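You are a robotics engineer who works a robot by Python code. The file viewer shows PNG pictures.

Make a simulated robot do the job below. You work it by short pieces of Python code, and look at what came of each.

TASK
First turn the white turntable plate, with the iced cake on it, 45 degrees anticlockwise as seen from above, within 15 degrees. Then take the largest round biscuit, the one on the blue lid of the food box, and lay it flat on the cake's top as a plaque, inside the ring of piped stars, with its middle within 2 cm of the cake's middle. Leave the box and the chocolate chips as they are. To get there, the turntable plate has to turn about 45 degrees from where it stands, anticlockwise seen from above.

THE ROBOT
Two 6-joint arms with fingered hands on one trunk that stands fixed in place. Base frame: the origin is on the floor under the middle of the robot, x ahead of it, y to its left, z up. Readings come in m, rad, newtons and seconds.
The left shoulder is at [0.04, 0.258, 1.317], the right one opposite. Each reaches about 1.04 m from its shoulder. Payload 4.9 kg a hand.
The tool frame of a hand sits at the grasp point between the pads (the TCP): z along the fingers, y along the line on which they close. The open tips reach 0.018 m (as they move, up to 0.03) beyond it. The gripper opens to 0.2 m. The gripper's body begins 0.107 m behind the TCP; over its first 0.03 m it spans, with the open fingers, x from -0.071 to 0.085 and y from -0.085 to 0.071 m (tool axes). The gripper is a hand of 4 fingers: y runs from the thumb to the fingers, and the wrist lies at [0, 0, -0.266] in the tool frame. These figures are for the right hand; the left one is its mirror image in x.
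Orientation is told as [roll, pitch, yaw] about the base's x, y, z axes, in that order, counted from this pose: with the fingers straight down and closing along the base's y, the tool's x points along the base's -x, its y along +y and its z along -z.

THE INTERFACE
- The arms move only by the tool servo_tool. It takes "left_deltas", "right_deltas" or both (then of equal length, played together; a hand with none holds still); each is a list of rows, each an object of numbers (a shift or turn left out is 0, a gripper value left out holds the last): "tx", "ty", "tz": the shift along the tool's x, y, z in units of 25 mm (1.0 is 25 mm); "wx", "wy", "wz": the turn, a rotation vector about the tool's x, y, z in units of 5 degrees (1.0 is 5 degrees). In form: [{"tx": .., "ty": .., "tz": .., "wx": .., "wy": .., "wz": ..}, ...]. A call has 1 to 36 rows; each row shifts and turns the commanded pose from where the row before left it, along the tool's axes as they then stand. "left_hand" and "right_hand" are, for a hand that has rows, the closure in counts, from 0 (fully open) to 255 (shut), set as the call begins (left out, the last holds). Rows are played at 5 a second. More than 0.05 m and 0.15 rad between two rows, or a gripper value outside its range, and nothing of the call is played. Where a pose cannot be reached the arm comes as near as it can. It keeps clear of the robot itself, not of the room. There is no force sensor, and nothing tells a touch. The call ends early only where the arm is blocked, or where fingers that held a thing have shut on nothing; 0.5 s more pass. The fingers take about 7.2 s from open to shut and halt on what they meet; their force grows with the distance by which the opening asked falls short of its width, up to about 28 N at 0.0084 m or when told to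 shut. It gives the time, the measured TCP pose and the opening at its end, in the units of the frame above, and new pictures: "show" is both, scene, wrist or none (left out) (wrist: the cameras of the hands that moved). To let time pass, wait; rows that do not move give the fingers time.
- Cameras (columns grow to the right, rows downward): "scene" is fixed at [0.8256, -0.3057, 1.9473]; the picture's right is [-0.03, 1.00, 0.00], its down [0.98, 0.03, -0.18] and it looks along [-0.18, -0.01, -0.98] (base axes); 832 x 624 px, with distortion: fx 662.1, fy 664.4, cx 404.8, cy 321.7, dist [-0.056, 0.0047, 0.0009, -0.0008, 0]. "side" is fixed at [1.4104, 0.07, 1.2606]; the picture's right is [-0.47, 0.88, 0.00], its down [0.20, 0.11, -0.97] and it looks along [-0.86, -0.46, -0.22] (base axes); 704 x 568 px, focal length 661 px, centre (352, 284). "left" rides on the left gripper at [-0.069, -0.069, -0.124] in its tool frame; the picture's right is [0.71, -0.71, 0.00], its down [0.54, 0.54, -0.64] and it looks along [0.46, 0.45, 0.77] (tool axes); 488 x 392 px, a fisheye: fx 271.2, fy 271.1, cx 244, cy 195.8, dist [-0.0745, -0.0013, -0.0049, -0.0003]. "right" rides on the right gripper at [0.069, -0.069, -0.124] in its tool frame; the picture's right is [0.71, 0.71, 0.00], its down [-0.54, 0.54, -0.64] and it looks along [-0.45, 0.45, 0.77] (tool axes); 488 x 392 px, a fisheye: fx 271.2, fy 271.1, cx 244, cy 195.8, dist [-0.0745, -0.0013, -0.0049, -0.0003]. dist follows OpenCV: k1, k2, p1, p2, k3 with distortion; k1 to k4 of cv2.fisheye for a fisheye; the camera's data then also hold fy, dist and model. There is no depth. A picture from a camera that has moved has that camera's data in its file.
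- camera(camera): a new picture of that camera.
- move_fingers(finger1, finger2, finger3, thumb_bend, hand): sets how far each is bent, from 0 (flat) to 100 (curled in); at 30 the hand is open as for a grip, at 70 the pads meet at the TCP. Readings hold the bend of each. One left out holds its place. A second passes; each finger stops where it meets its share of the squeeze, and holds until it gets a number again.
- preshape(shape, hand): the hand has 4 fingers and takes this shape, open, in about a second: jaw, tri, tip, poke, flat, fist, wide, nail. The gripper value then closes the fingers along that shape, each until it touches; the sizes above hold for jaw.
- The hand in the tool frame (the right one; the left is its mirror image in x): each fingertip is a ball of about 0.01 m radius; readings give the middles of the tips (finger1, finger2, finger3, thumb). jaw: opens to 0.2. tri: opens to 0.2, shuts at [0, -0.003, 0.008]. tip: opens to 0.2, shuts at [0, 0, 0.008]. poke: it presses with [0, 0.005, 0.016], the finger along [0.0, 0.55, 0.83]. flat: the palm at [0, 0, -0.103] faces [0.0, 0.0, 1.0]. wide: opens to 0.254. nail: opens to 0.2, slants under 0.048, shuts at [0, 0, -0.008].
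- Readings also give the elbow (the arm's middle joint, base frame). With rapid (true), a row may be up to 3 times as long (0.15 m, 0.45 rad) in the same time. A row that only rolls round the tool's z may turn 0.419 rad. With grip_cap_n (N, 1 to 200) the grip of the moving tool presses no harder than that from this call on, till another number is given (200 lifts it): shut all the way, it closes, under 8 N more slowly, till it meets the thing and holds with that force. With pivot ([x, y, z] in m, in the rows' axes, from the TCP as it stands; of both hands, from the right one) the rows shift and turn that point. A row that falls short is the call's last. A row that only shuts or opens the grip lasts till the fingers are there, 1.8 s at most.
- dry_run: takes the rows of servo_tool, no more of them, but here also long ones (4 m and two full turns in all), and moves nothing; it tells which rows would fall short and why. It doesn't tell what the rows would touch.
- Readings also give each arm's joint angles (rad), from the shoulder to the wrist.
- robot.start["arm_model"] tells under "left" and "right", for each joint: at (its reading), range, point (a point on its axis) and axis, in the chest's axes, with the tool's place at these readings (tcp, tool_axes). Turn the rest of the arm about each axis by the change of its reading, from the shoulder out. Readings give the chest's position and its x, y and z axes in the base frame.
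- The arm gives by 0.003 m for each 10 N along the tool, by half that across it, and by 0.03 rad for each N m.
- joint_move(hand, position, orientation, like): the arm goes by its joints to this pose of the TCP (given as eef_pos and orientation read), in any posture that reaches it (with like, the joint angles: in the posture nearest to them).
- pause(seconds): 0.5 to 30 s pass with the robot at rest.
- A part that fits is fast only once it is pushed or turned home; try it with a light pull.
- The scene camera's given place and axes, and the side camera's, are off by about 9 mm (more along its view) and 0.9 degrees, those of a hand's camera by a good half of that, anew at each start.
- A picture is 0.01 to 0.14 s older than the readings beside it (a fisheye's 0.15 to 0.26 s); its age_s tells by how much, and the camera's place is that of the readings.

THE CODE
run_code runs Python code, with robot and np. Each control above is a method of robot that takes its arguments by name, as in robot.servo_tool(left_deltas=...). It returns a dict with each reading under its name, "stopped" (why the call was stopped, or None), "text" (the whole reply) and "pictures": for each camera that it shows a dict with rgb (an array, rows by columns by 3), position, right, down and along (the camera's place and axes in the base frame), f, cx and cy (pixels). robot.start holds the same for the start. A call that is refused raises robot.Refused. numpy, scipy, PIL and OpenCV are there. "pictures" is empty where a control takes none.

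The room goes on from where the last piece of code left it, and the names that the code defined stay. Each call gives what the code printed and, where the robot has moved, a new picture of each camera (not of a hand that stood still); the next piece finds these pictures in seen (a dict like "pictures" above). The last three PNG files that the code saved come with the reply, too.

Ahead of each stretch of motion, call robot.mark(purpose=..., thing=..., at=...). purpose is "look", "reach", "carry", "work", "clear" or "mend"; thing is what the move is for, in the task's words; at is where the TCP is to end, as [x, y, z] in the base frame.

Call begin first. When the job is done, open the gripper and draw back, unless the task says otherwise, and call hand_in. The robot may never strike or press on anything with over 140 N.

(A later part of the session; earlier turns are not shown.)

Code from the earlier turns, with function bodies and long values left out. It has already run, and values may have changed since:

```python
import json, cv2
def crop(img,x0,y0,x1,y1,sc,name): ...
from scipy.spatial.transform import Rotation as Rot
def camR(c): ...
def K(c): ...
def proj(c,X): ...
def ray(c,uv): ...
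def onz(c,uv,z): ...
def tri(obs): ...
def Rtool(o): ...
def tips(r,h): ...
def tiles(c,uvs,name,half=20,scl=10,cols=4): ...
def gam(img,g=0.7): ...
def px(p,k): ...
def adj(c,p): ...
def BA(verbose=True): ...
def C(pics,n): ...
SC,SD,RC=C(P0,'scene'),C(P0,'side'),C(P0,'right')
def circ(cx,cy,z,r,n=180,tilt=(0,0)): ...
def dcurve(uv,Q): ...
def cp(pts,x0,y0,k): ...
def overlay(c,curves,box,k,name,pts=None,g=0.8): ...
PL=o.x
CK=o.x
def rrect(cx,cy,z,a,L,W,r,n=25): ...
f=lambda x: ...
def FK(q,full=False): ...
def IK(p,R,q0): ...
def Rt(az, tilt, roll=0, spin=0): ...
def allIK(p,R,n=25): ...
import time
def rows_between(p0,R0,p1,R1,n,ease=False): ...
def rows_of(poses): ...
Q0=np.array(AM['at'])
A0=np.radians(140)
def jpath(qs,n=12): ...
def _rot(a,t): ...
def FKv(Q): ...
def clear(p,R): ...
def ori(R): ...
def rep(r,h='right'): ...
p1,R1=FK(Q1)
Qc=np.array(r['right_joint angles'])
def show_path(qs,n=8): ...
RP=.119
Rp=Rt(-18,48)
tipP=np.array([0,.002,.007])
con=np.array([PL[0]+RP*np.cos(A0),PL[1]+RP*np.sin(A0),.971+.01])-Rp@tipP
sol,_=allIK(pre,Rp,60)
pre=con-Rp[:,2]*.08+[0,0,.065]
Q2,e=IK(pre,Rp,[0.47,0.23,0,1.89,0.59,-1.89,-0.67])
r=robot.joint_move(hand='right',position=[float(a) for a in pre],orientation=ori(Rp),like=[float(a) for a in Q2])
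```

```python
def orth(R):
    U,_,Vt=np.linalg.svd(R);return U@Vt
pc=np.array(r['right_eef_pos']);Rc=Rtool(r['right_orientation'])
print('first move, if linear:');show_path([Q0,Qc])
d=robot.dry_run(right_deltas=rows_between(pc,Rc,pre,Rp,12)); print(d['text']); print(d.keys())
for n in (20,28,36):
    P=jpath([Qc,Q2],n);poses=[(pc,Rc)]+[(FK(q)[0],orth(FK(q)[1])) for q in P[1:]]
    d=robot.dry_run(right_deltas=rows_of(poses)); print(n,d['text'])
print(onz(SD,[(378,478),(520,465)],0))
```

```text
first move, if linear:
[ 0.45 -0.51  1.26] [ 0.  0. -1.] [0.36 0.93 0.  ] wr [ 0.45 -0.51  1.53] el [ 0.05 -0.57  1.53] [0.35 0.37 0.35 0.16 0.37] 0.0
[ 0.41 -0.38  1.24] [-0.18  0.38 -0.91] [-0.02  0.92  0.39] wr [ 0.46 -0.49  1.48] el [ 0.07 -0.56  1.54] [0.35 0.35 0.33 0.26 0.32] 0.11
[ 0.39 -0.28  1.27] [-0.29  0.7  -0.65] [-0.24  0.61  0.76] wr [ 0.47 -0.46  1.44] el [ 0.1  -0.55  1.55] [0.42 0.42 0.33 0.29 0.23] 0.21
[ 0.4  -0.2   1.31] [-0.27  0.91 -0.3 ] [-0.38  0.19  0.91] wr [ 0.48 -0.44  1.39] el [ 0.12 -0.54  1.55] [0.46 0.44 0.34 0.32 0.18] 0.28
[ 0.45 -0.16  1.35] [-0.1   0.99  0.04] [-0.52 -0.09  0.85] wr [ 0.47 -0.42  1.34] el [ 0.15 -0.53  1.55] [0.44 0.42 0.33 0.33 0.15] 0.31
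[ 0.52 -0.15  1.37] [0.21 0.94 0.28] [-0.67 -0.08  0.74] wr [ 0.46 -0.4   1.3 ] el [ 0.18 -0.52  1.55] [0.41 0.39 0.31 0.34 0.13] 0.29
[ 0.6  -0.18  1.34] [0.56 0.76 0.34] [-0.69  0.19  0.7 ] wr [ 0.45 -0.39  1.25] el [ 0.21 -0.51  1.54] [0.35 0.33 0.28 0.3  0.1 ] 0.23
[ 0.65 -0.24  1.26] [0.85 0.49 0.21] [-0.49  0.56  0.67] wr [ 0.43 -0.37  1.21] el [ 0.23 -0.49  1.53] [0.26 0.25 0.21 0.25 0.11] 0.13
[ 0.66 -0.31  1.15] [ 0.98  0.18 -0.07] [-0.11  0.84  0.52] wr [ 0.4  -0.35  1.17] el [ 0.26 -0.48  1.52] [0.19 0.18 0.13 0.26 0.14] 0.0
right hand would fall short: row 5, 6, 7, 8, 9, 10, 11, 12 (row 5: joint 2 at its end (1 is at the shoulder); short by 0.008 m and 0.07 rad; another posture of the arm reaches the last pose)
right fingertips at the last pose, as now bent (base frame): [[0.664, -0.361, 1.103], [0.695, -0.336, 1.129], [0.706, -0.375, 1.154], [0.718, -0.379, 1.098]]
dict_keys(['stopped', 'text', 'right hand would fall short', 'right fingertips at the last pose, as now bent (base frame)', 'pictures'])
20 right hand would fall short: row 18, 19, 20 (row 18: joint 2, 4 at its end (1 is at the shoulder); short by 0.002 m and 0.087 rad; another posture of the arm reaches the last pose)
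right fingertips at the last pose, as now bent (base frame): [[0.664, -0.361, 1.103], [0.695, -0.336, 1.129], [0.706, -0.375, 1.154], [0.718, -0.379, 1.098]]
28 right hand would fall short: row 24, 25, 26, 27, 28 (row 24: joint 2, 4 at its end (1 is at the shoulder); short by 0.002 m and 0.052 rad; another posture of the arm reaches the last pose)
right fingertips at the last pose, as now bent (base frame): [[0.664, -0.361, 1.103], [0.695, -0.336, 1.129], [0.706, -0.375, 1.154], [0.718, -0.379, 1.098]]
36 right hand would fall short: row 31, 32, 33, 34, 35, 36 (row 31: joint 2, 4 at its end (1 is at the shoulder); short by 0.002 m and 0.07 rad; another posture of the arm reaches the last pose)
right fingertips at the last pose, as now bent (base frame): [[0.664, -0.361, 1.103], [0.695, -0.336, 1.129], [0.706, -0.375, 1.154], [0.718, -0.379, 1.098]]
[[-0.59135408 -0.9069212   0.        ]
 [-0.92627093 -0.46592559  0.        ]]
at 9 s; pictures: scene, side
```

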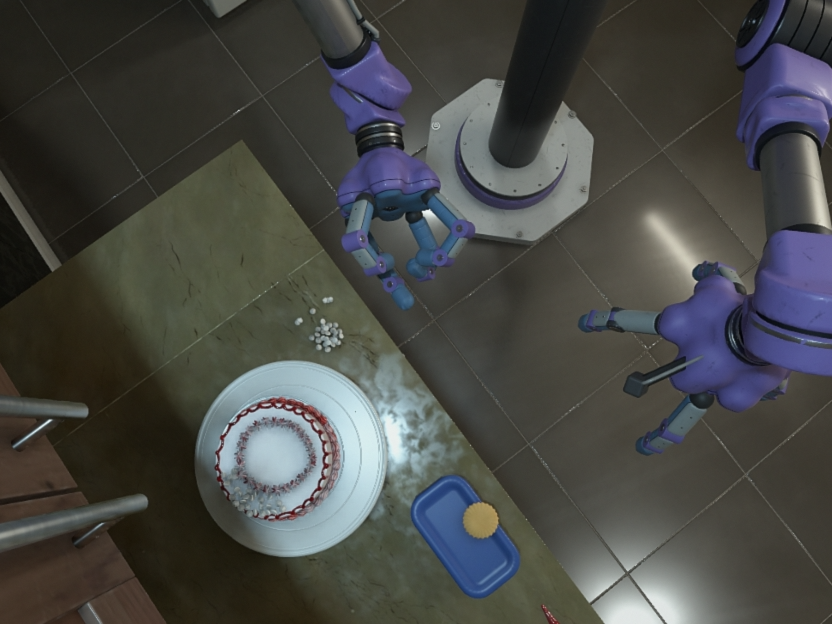

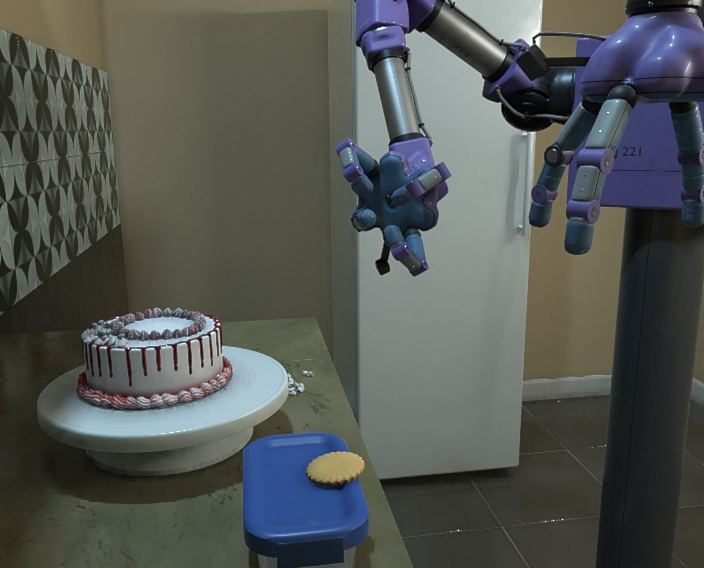

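```python
def sols(p,R):
    out=[]
    for sh in ([.5,.3,0,1.8],[-.6,2.3,0,1.9]):
        for q5 in (-2.4,-1,.5,2.4):
            for q6 in (-1.5,1.5):
                for q7 in (-2,0,2):
                    q,e=IK(p,R,sh+[q5,q6,q7])
                    if e<1e-3 and not any(np.abs(q-a).max()<.05 for a in out): out.append(q)
    return out
for p,R in [(np.array([.70,-.375,1.14]),Rt(10,50)),(np.array([.70,-.375,1.14]),Rt(5,60)),(np.array([.70,-.375,1.14]),Rt(-18,48))]:
    print(p,ori(R))
    for q in sols(p,R):
        P,RR=FKv(jpath([Qc,q],20)); print('  ',q.round(2),'dev',dcurve(P,P[[0,-1]]).max().round(3),'zmin',P[:,2].min().round(3),[c.min().round(2) for c in clear(P,RR)],FK(q,True)[2][3].round(2))
print([q.round(2) for q in sols(p1,orth(R1))])
```

```text
[ 0.7   -0.375  1.14 ] [1.3877787807814457e-17, -0.8726646259971648, 0.17453292519943298]
   [-0.47  2.49  0.    1.96 -2.86  0.14 -2.66] dev 0.293 zmin 0.986 [np.float64(0.12), np.float64(0.11), np.float64(0.07), np.float64(0.21), np.float64(0.08)] [ 0.2  -0.48  1.57]
   [ 0.44  0.65  0.    1.96  1.25 -1.72 -0.94] dev 0.052 zmin 1.139 [np.float64(0.14), np.float64(0.16), np.float64(0.13), np.float64(0.21), np.float64(0.14)] [ 0.2  -0.48  1.06]
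   [-0.47  2.49  0.    1.96  0.33 -0.14  0.58] dev 0.137 zmin 1.079 [np.float64(0.14), np.float64(0.15), np.float64(0.13), np.float64(0.21), np.float64(0.09)] [ 0.2  -0.48  1.57]
[ 0.7   -0.375  1.14 ] [1.3877787807814457e-17, -1.0471975511965974, 0.08726646259971647]
   [ 0.29  0.69  0.    2.06  1.   -1.42 -0.91] dev 0.052 zmin 1.14 [np.float64(0.14), np.float64(0.15), np.float64(0.13), np.float64(0.21), np.float64(0.14)] [ 0.15 -0.49  1.05]
   [-0.5   2.45  0.    2.06  0.02 -0.49  1.05] dev 0.181 zmin 1.028 [np.float64(0.14), np.float64(0.13), np.float64(0.1), np.float64(0.21), np.float64(0.09)] [ 0.21 -0.49  1.55]
[ 0.7   -0.375  1.14 ] [5.551115123125783e-17, -0.8377580409572783, -0.31415926535897937]
   [ 0.52  0.23  0.    1.99  0.72 -2.11 -0.57] dev 0.046 zmin 1.118 [np.float64(0.12), np.float64(0.14), np.float64(0.13), np.float64(0.2), np.float64(0.14)] [ 0.25 -0.34  1.02]
   [0.52 0.23 0.   1.99 2.41 2.11 1.13] dev 0.334 zmin 1.12 [np.float64(0.12), np.float64(0.13), np.float64(0.13), np.float64(0.06), np.float64(0.14)] [ 0.25 -0.34  1.02]
[array([-0.06,  0.64,  0.  ,  2.22,  0.44, -0.66, -0.44]), array([-0.72,  2.5 ,  0.  ,  2.22, -0.18, -1.38,  2.17]), array([-0.72,  2.5 ,  0.  ,  2.22,  2.18,  1.38, -1.75])]
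at 9 s; pictures: none, as the robot has not moved
```

```python
def dry(poses):
    d=robot.dry_run(right_deltas=rows_of(poses)); return d['text'].split('\n')[0]
def fold_path(Qa,Qb,n,delta,wid):
    P=jpath([Qa,Qb],n); poses=[(pc,Rc)]
    for q in P[1:]:
        p,R=FK(q); poses.append((p+np.array([0,-delta*np.exp(-((q[1]-np.pi/2)/wid)**2),0]),orth(R)))
    return poses
for delta in (.001,.002,.004,.007):
    for n in (18,30):
        t0=time.time(); print(delta,n,dry(fold_path(Qc,Q2,n,delta,.3)),round(time.time()-t0,1))
```

```text
0.001 18 right hand would fall short: row 16, 17, 18 (row 16: joint 2, 4 at its end (1 is at the shoulder); short by 0.003 m and 0.122 rad; another posture of the arm reaches the last pose) 0.1
0.001 30 right hand would fall short: row 26, 27, 28, 29, 30 (row 26: joint 2, 4 at its end (1 is at the shoulder); short by 0.002 m and 0.07 rad; another posture of the arm reaches the last pose) 0.2
0.002 18 right hand would fall short: row 16, 17, 18 (row 16: joint 2, 4 at its end (1 is at the shoulder); short by 0.003 m and 0.122 rad; another posture of the arm reaches the last pose) 0.1
0.002 30 every row is in reach 0.1
0.004 18 every row is in reach 0.1
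0.004 30 every row is in reach 0.1
0.007 18 right hand would fall short: row 9 (row 9: the arm can't take that pose from this posture; short by 0.007 m and 0.017 rad; another posture of the arm reaches the last pose) 0.3
0.007 30 right hand would fall short: row 15 (row 15: the arm can't take that pose from this posture; short by 0.006 m and 0.017 rad; another posture of the arm reaches the last pose) 0.2
at 9 s; pictures: scene, side
```

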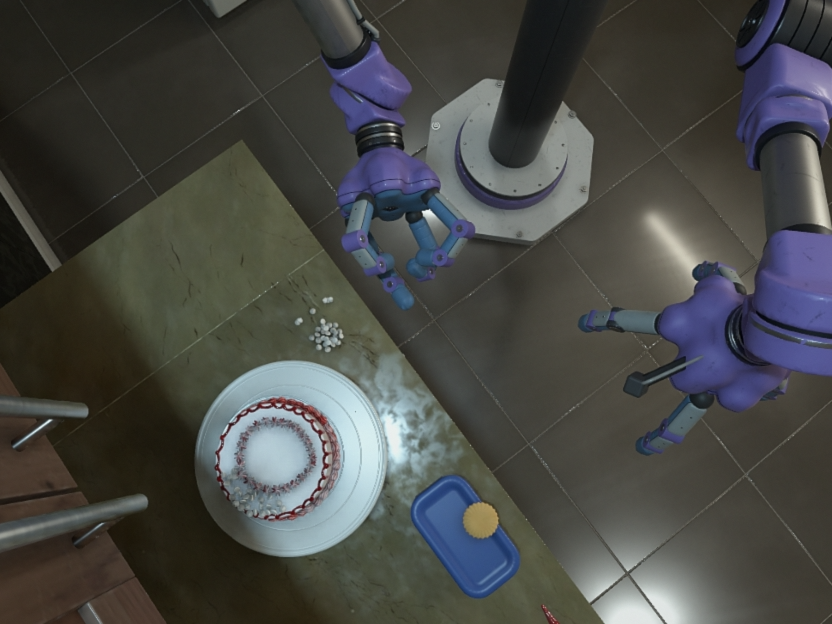

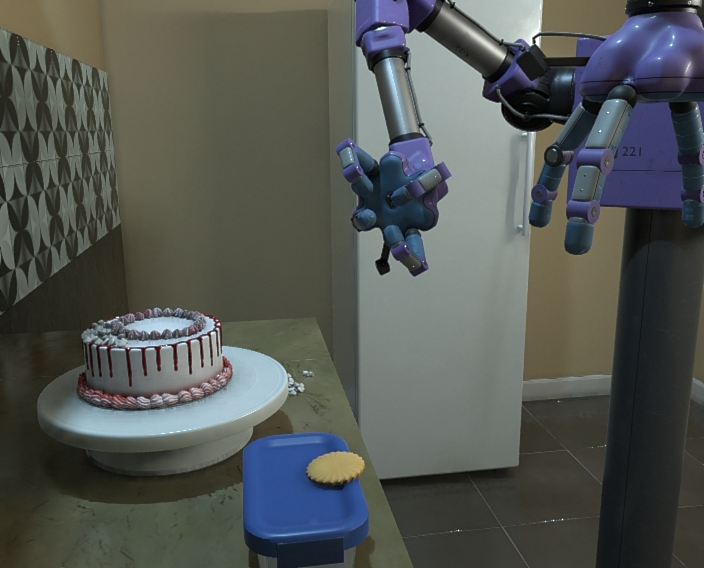

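```python
ok={}
for delta in (.003,.0035,.004,.0045):
    for n in (22,26,30):
        ok[delta,n]=dry(fold_path(Qc,Q2,n,delta,.3)).startswith('every')
print(ok)
poses=fold_path(Qc,Q2,26,.0035,.3); rows=rows_of(poses)
print(max(np.linalg.norm([a['tx'],a['ty'],a['tz']])*.025 for a in rows),max(np.radians(np.linalg.norm([a['wx'],a['wy'],a['wz']])*5) for a in rows))
if ok[.0035,26]:
    robot.mark(purpose='reach',thing='white turntable plate',at=[float(a) for a in con])
    r=robot.servo_tool(right_deltas=rows[:17]);rep(r);print(r['right_elbow'])
    cmd=list(poses[17])
    if r['stopped'] is None and r['right_joint angles'][1]<1.4:
        r=robot.servo_tool(right_deltas=rows[17:]);rep(r); cmd=list(poses[-1])
    print(cmd[0],ori(cmd[1]))
```

```text
{(0.003, 22): True, (0.003, 26): True, (0.003, 30): True, (0.0035, 22): False, (0.0035, 26): True, (0.0035, 30): True, (0.004, 22): True, (0.004, 26): True, (0.004, 30): True, (0.0045, 22): True, (0.0045, 26): True, (0.0045, 30): True}
0.013929160162473017 0.07581787966902825
stopped None t 12.7
  eef_pos [0.6808, -0.3702, 1.1189]
  orientation [0.441, -1.128, -0.16]
  gripper_width 0.0
  shape poke
  bend [75.0, 75.0, 75.0, 79.0]
  fingertips [[0.0347, 0.0005, -0.0377], [0.0, 0.0343, -0.0391], [-0.0334, 0.0007, -0.0389], [0.0001, -0.0001, 0.0076]]
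  joint angles [0.059, 1.007, 0.0, 2.037, 1.168, -0.815, -1.026]
  tips base [[0.633, -0.3783, 1.1022], [0.6385, -0.3489, 1.1403], [0.6607, -0.3831, 1.1643], [0.6874, -0.3681, 1.1158]]
[0.0859, -0.5744, 1.1201]
stopped None t 15.0
  eef_pos [0.7122, -0.3761, 1.1028]
  orientation [-0.002, -0.838, -0.312]
  gripper_width 0.0
  shape poke
  bend [75.0, 75.0, 75.0, 79.0]
  fingertips [[0.0347, 0.0005, -0.0377], [0.0, 0.0343, -0.0391], [-0.0334, 0.0007, -0.0389], [0.0001, -0.0001, 0.0076]]
  joint angles [0.469, 0.229, 0.0, 1.946, 0.63, -1.969, -0.639]
  tips base [[0.6636, -0.3598, 1.1022], [0.6951, -0.3345, 1.1289], [0.7062, -0.3733, 1.1536], [0.7175, -0.3779, 1.0976]]
[ 0.71095907 -0.37683616  1.10421436] [-6.256106743762757e-14, -0.8377580409572026, -0.31415926535894456]
at 15 s; pictures: scene, right, side
```

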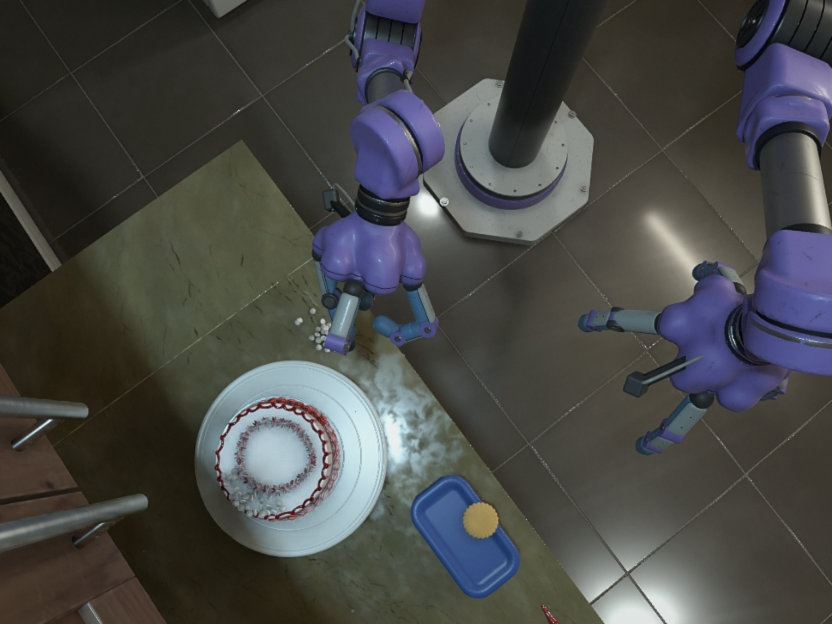

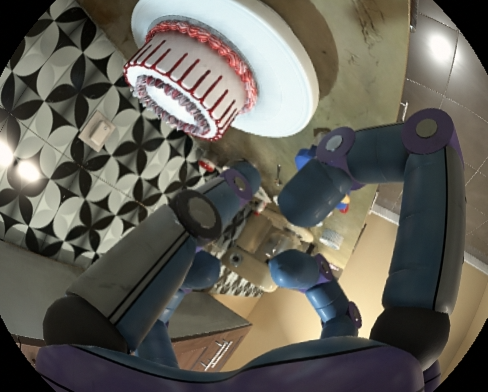

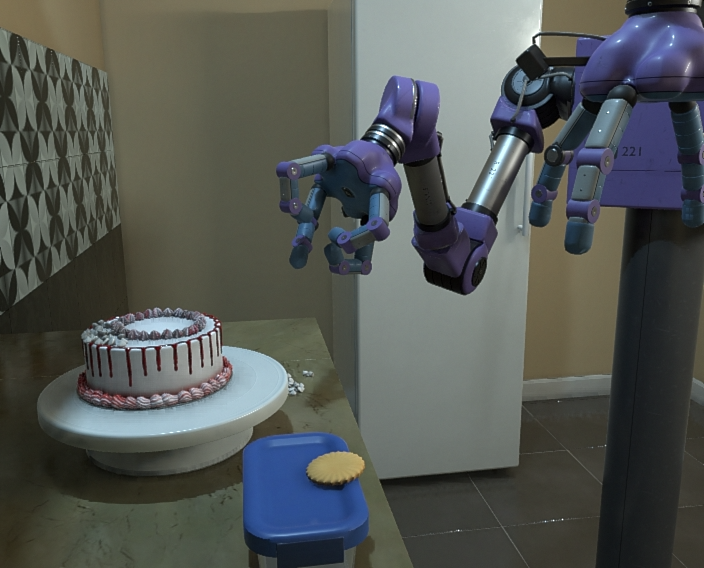

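```python
S2=dict(seen); r2=r
def pose(r): return [np.array(r['right_eef_pos']),Rtool(r['right_orientation'])]
cmd=pose(r)
tipP=np.array([0,.001,.0075])
def ptip(a,z): return np.array([PL[0]+RP*np.cos(a),PL[1]+RP*np.sin(a),z])-Rp@tipP
def bez(P,Ra,Rb,n,ease=True):
    P=[np.array(a,float) for a in P]; rv=Rot.from_matrix(Ra.T@Rb).as_rotvec(); out=[]
    for t in np.linspace(0,1,n+1):
        if ease: t=.5*t+.5*t*t*(3-2*t)
        Q=P
        while len(Q)>1: Q=[a*(1-t)+b*t for a,b in zip(Q[:-1],Q[1:])]
        out.append((Q[0],Ra@Rot.from_rotvec(rv*t).as_matrix()))
    return out
def play(poses,**kw):
    global cmd,r
    t=dry(poses)
    assert t.startswith('every'),t
    r=robot.servo_tool(right_deltas=rows_of(poses),**kw); cmd=list(poses[-1]); rep(r); print('  cmd',cmd[0].round(4),np.round(ori(cmd[1]),3)); return r
g=ptip(A0,.971+.01+.011)
play(bez([cmd[0],g+[0,0,.05],g],cmd[1],Rp,9))
pk=robot.camera(camera='side')['pictures']; pr_=robot.camera(camera='right')['pictures']
def ball(c,X,rad=.01):
    d=X-c['position'];d/=np.linalg.norm(d);a=np.cross(d,[0,0.1,1]);a/=np.linalg.norm(a);b=np.cross(d,a);t=np.linspace(0,2*np.pi,60)[:,None]
    return X+rad*(np.cos(t)*a+np.sin(t)*b)
T=tips(r,'right')[3]
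c=C(pk,'side');overlay(c,[circ(*PL),ball(c,T),circ(T[0],T[1],.971,.003,20)],(200,270,350,410),8,'a.png')
c=C(pr_,'right');overlay(c,[circ(*PL),ball(c,T),circ(T[0],T[1],.971,.003,20),circ(*CK)],(0,0,488,392),3,'b.png')
```

```text
stopped None t 17.2
  eef_pos [0.767, -0.3947, 0.997]
  orientation [-0.002, -0.835, -0.321]
  gripper_width 0.0
  shape poke
  bend [75.0, 75.0, 75.0, 79.0]
  fingertips [[0.0347, 0.0005, -0.0377], [0.0, 0.0343, -0.0391], [-0.0334, 0.0007, -0.0389], [0.0001, -0.0001, 0.0076]]
  joint angles [0.429, 0.209, 0.0, 1.679, 0.415, -1.56, -0.805]
  tips base [[0.7186, -0.378, 0.9966], [0.7504, -0.3529, 1.0232], [0.7612, -0.3919, 1.0479], [0.7722, -0.3966, 0.9918]]
  cmd [ 0.7675 -0.3941  0.997 ] [ 0.    -0.838 -0.314]
at 17 s; pictures: scene, right, side, a.png, b.png
```

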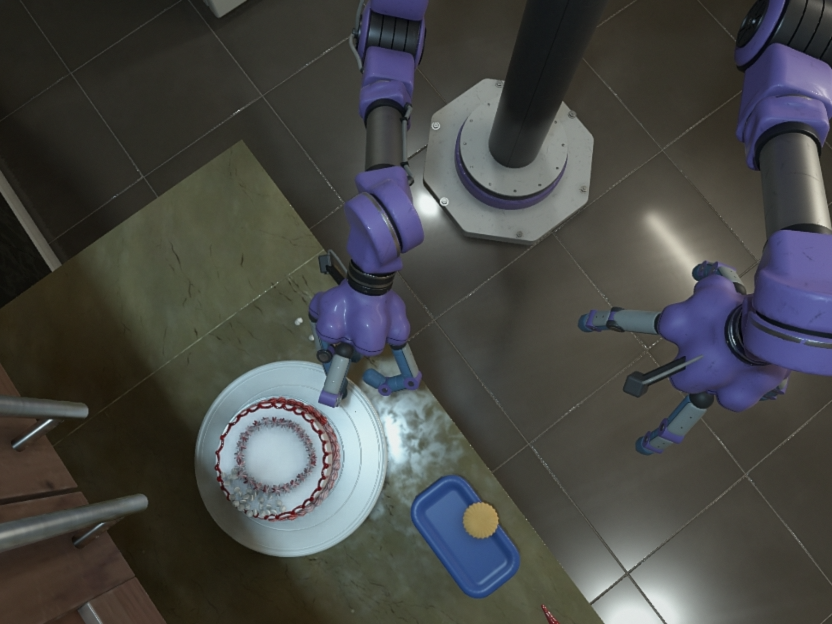

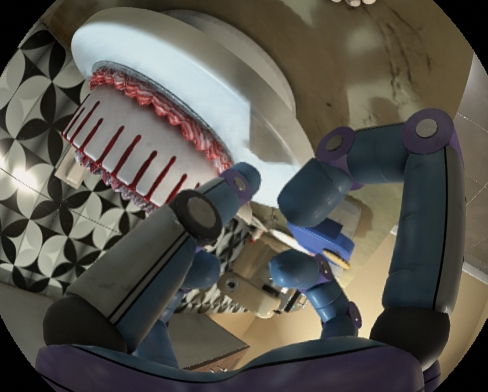

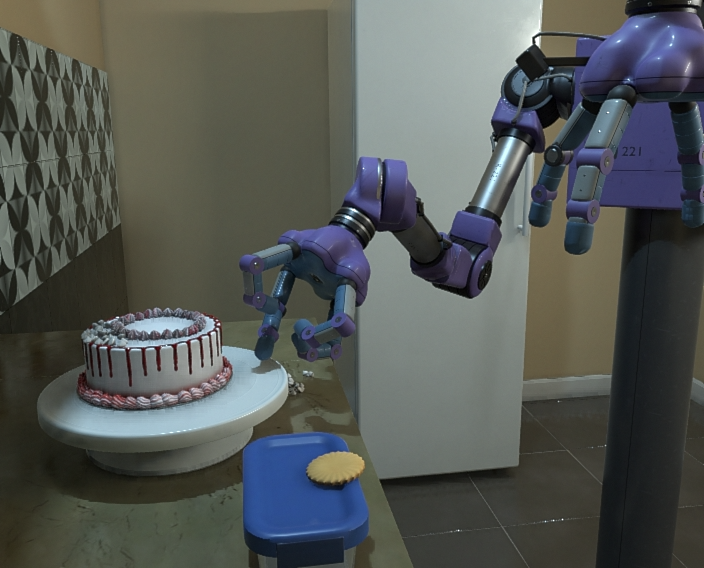

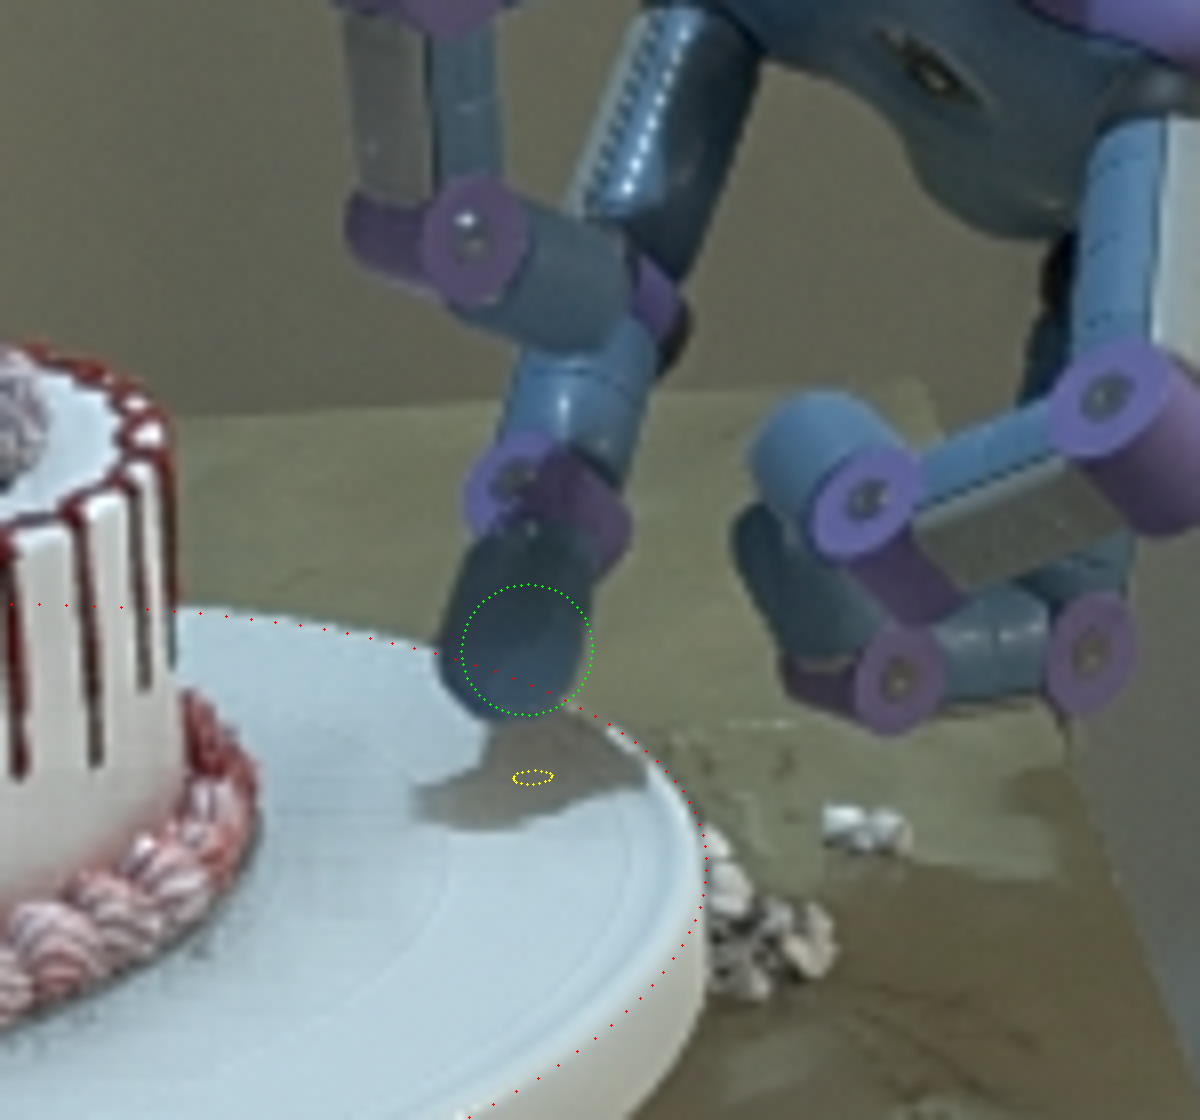

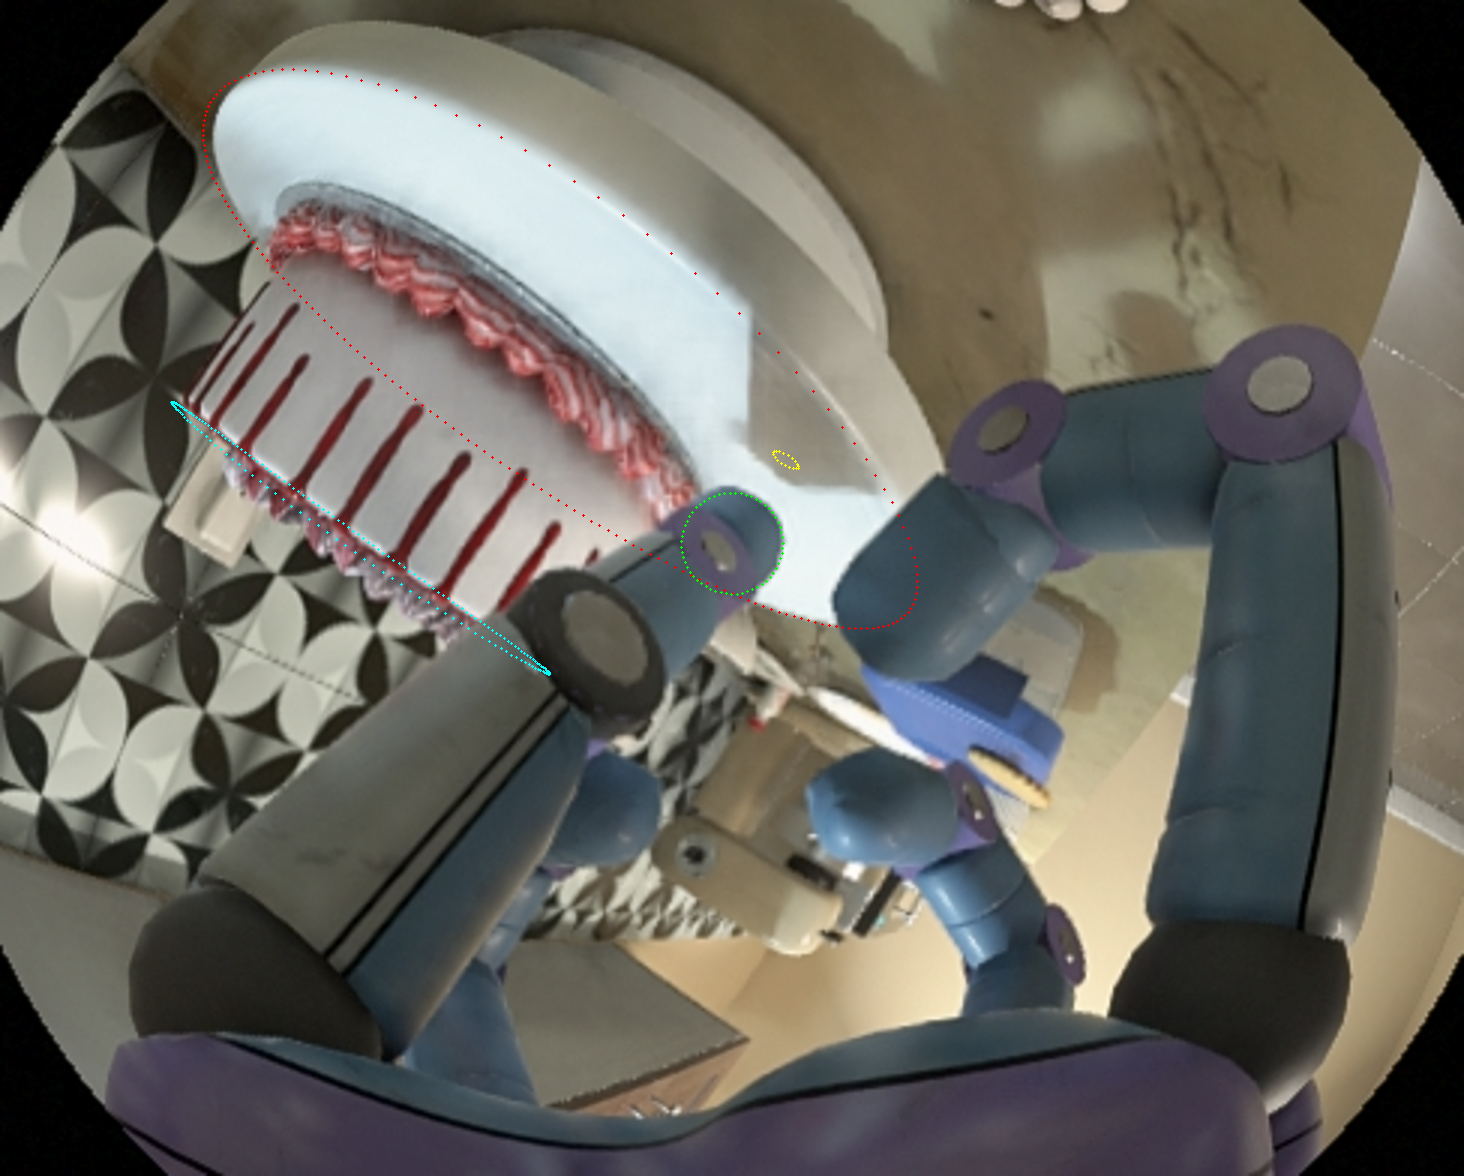

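```python
S3=dict(seen); r3=r
ZP=.9785
g=ptip(A0,ZP)
ps=[(cmd[0]+(g-cmd[0])*t,Rp) for t in (0,.35,.62,.8,.92,1)]
play(ps)
pk=robot.camera(camera='side')['pictures']; pr_=robot.camera(camera='right')['pictures']
T=tips(r,'right')[3]
c=C(pk,'side');overlay(c,[circ(*PL),ball(c,T),circ(T[0],T[1],.970,.003,20)],(200,270,350,410),8,'a.png')
c=C(pr_,'right');overlay(c,[circ(*PL),ball(c,T),circ(T[0],T[1],.970,.003,20),circ(*CK)],(0,0,488,392),3,'b.png')
```

```text
stopped None t 18.6
  eef_pos [0.7679, -0.3953, 0.9868]
  orientation [-0.003, -0.841, -0.319]
  gripper_width 0.0
  shape poke
  bend [75.0, 75.0, 75.0, 81.0]
  fingertips [[0.0347, 0.0005, -0.0377], [0.0, 0.0343, -0.0391], [-0.0334, 0.0007, -0.0389], [0.0001, -0.0001, 0.0076]]
  joint angles [0.415, 0.206, 0.0, 1.672, 0.396, -1.527, -0.813]
  tips base [[0.7194, -0.3787, 0.9861], [0.7511, -0.3535, 1.0128], [0.7618, -0.3924, 1.0376], [0.7732, -0.3972, 0.9817]]
  cmd [ 0.7675 -0.3941  0.9835] [ 0.    -0.838 -0.314]
at 19 s; pictures: scene, right, side, a.png, b.png
```

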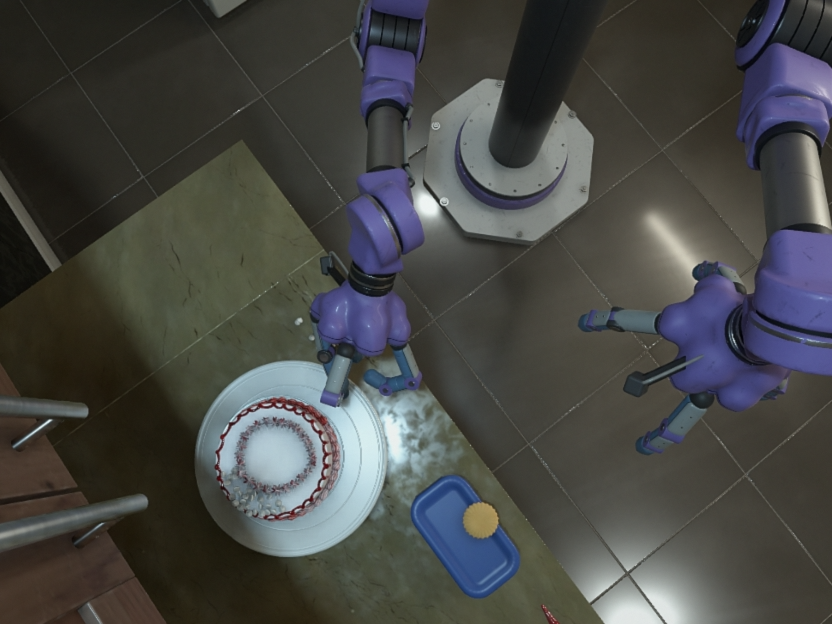

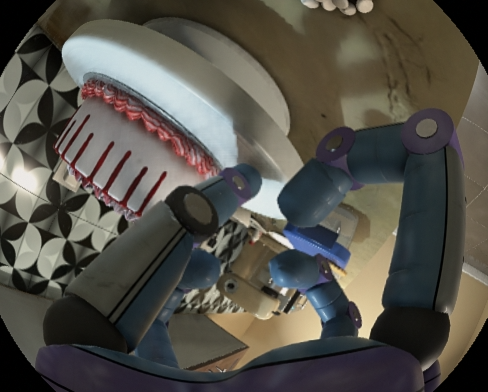

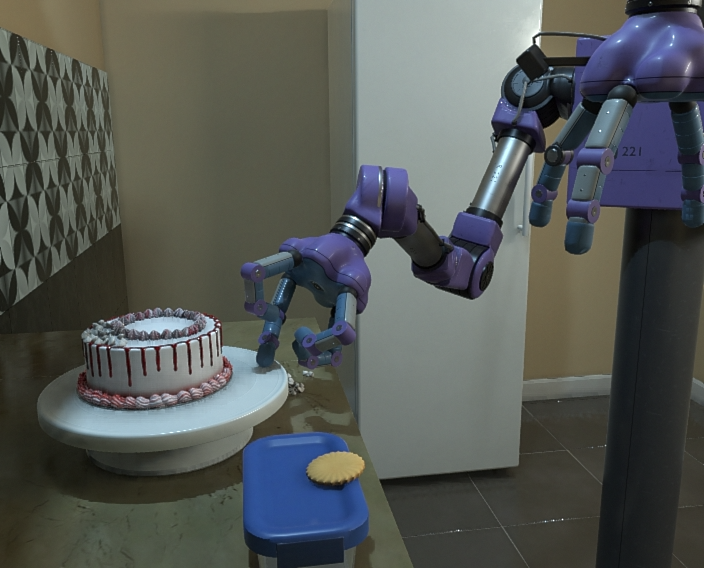

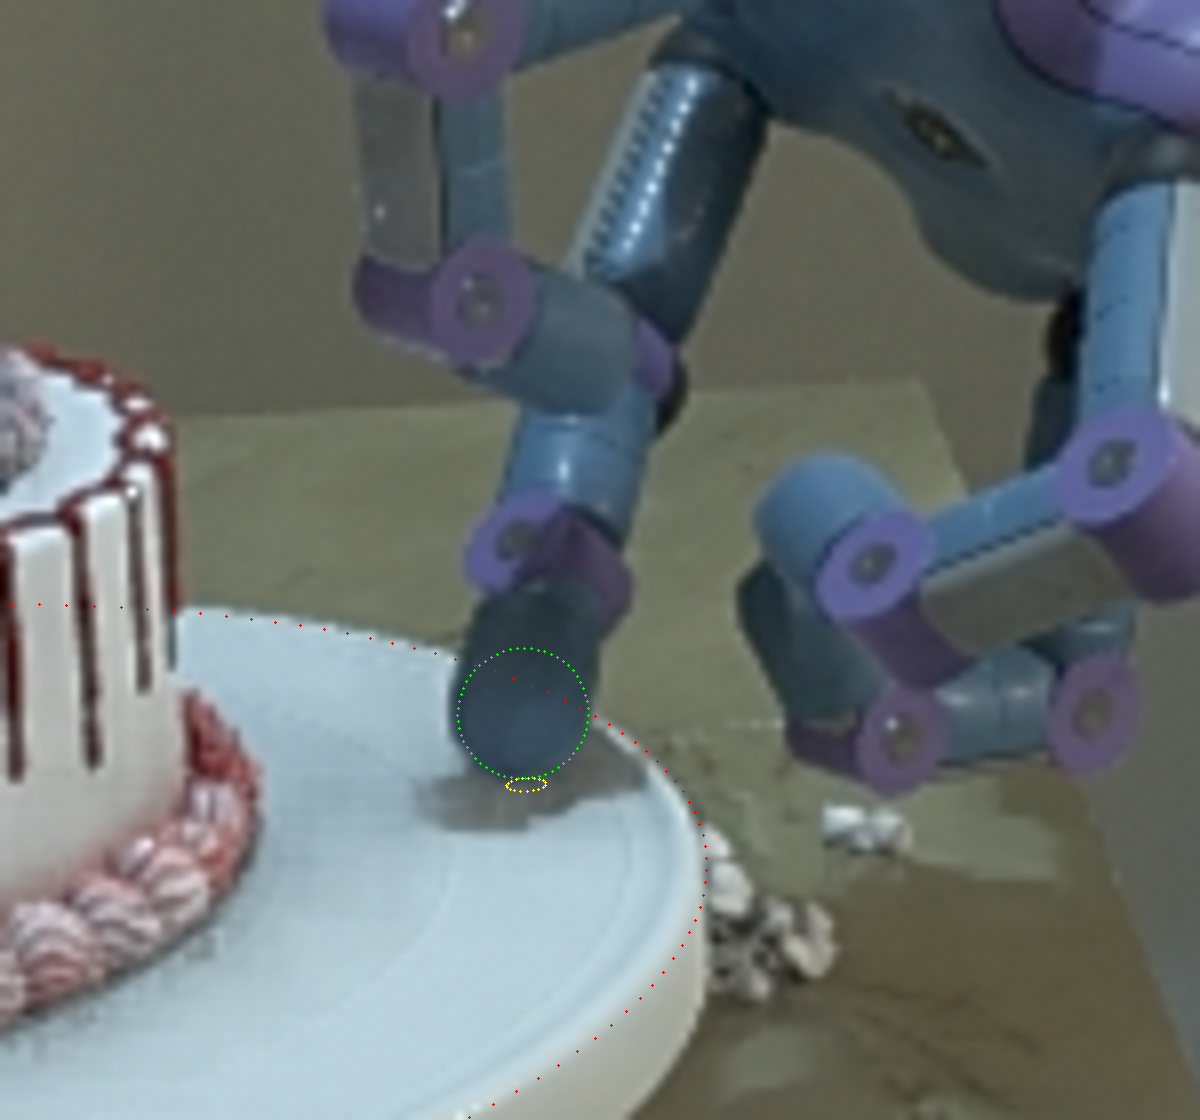

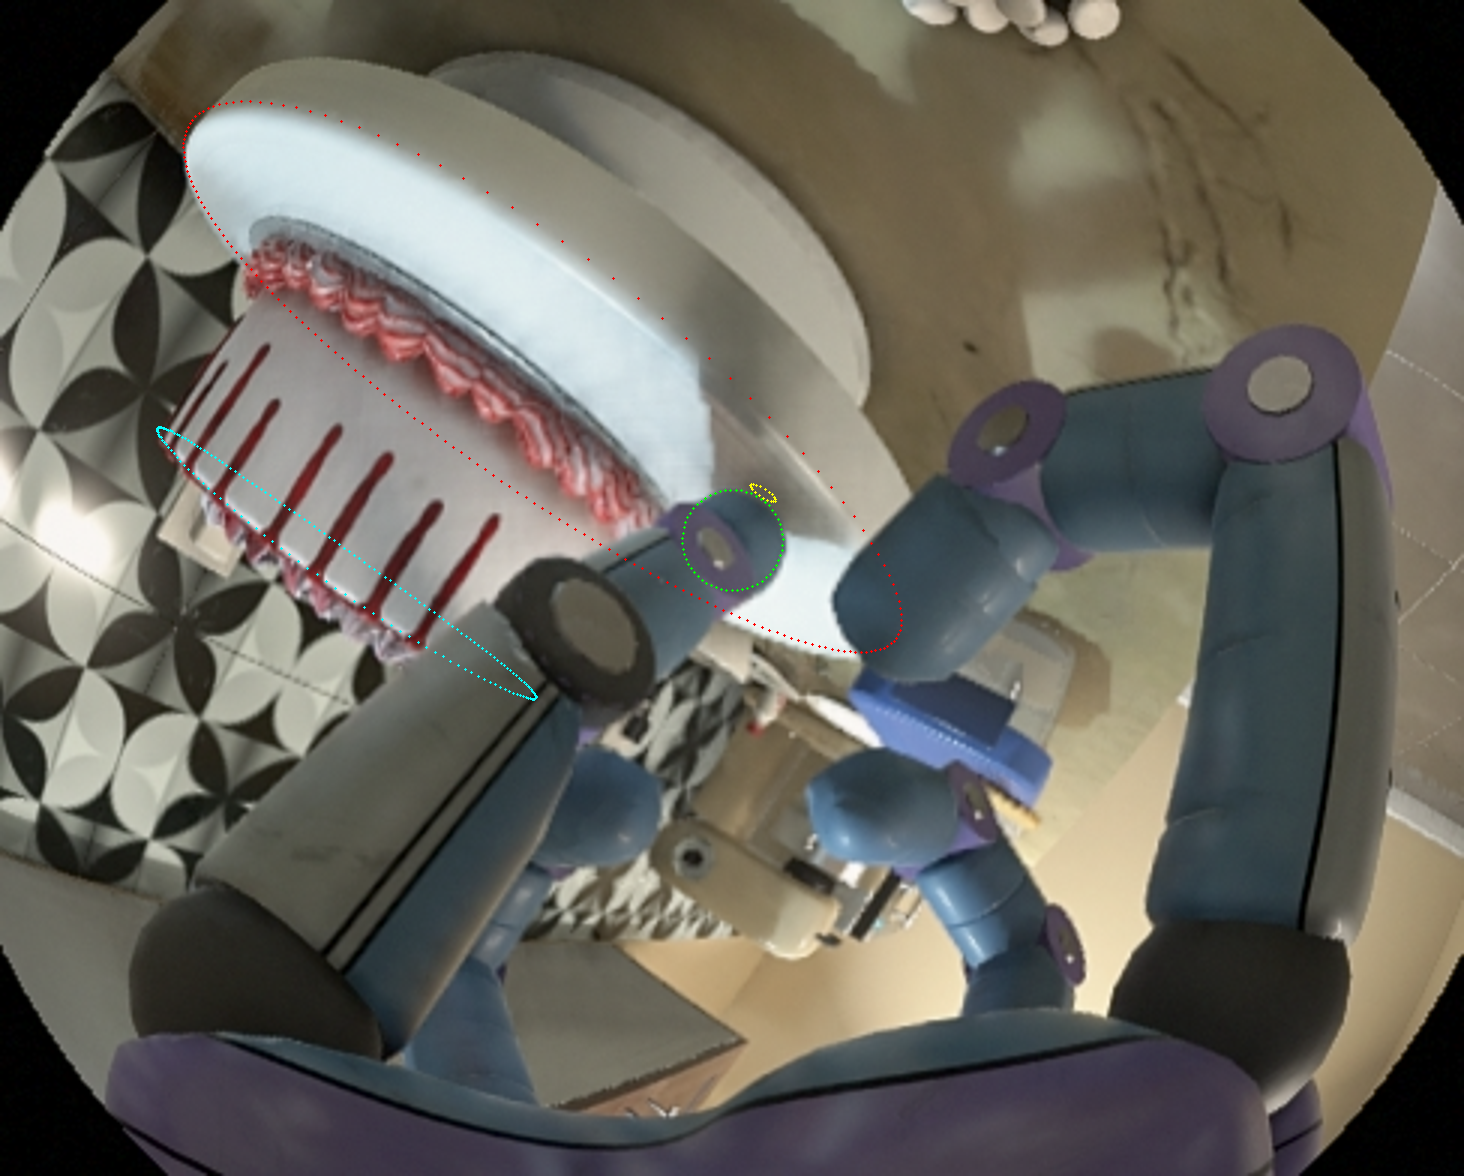

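```python
S4=dict(seen); r4=r
A1=A0+np.radians(45)
ts=np.linspace(0,1,19); te=ts*ts*(3-2*ts)
ps=[(ptip(A0+(A1-A0)*t,ZP+.0007*min(1,i/2)),Rp) for i,t in enumerate(te)]
robot.mark(purpose='work',thing='white turntable plate',at=[float(a) for a in ps[-1][0]])
play(ps)
def polar(c,z,r0,r1,cen):
    a=np.radians(np.arange(0,360,.5)); rr=np.linspace(r0,r1,60)
    X=np.stack([cen[0]+rr[:,None]*np.cos(a),cen[1]+rr[:,None]*np.sin(a),z+0*rr[:,None]*a],-1)
    uv=proj(c,X.reshape(-1,3)).reshape(60,-1,2).astype(np.float32)
    im=c['rgb'].astype(np.float32); return cv2.remap(im[...,0]-im[...,1],uv[...,0],uv[...,1],cv2.INTER_LINEAR)
def turn(c):
    a=polar(SC,1.038,.03,.09,PL);b=polar(c,1.038,.03,.09,PL);a-=a.mean();b-=b.mean()
    sc_=np.array([(np.roll(a,k,1)*b).sum() for k in range(720)])/np.sqrt((a*a).sum()*(b*b).sum())
    return sc_.argmax()*.5,sc_.max()
c=C(robot.camera(camera='scene')['pictures'],'scene');print(turn(c))
overlay(c,[circ(*PL)],(180,340,400,570),5,'a.png')
```

```text
stopped None t 23.0
  eef_pos [0.7397, -0.4828, 0.9868]
  orientation [-0.003, -0.841, -0.319]
  gripper_width 0.0
  shape poke
  bend [75.0, 75.0, 75.0, 82.0]
  fingertips [[0.0347, 0.0005, -0.0377], [0.0, 0.0343, -0.0391], [-0.0334, 0.0007, -0.0389], [0.0001, -0.0001, 0.0076]]
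  joint angles [0.34, 0.471, 0.0, 1.7, 0.62, -1.468, -0.782]
  tips base [[0.6912, -0.4662, 0.9861], [0.7229, -0.441, 1.0128], [0.7336, -0.4799, 1.0376], [0.745, -0.4847, 0.9817]]
  cmd [ 0.7401 -0.481   0.9842] [ 0.    -0.838 -0.314]
(np.float64(46.0), np.float32(0.6795007))
at 23 s; pictures: scene, right, side, a.png
```

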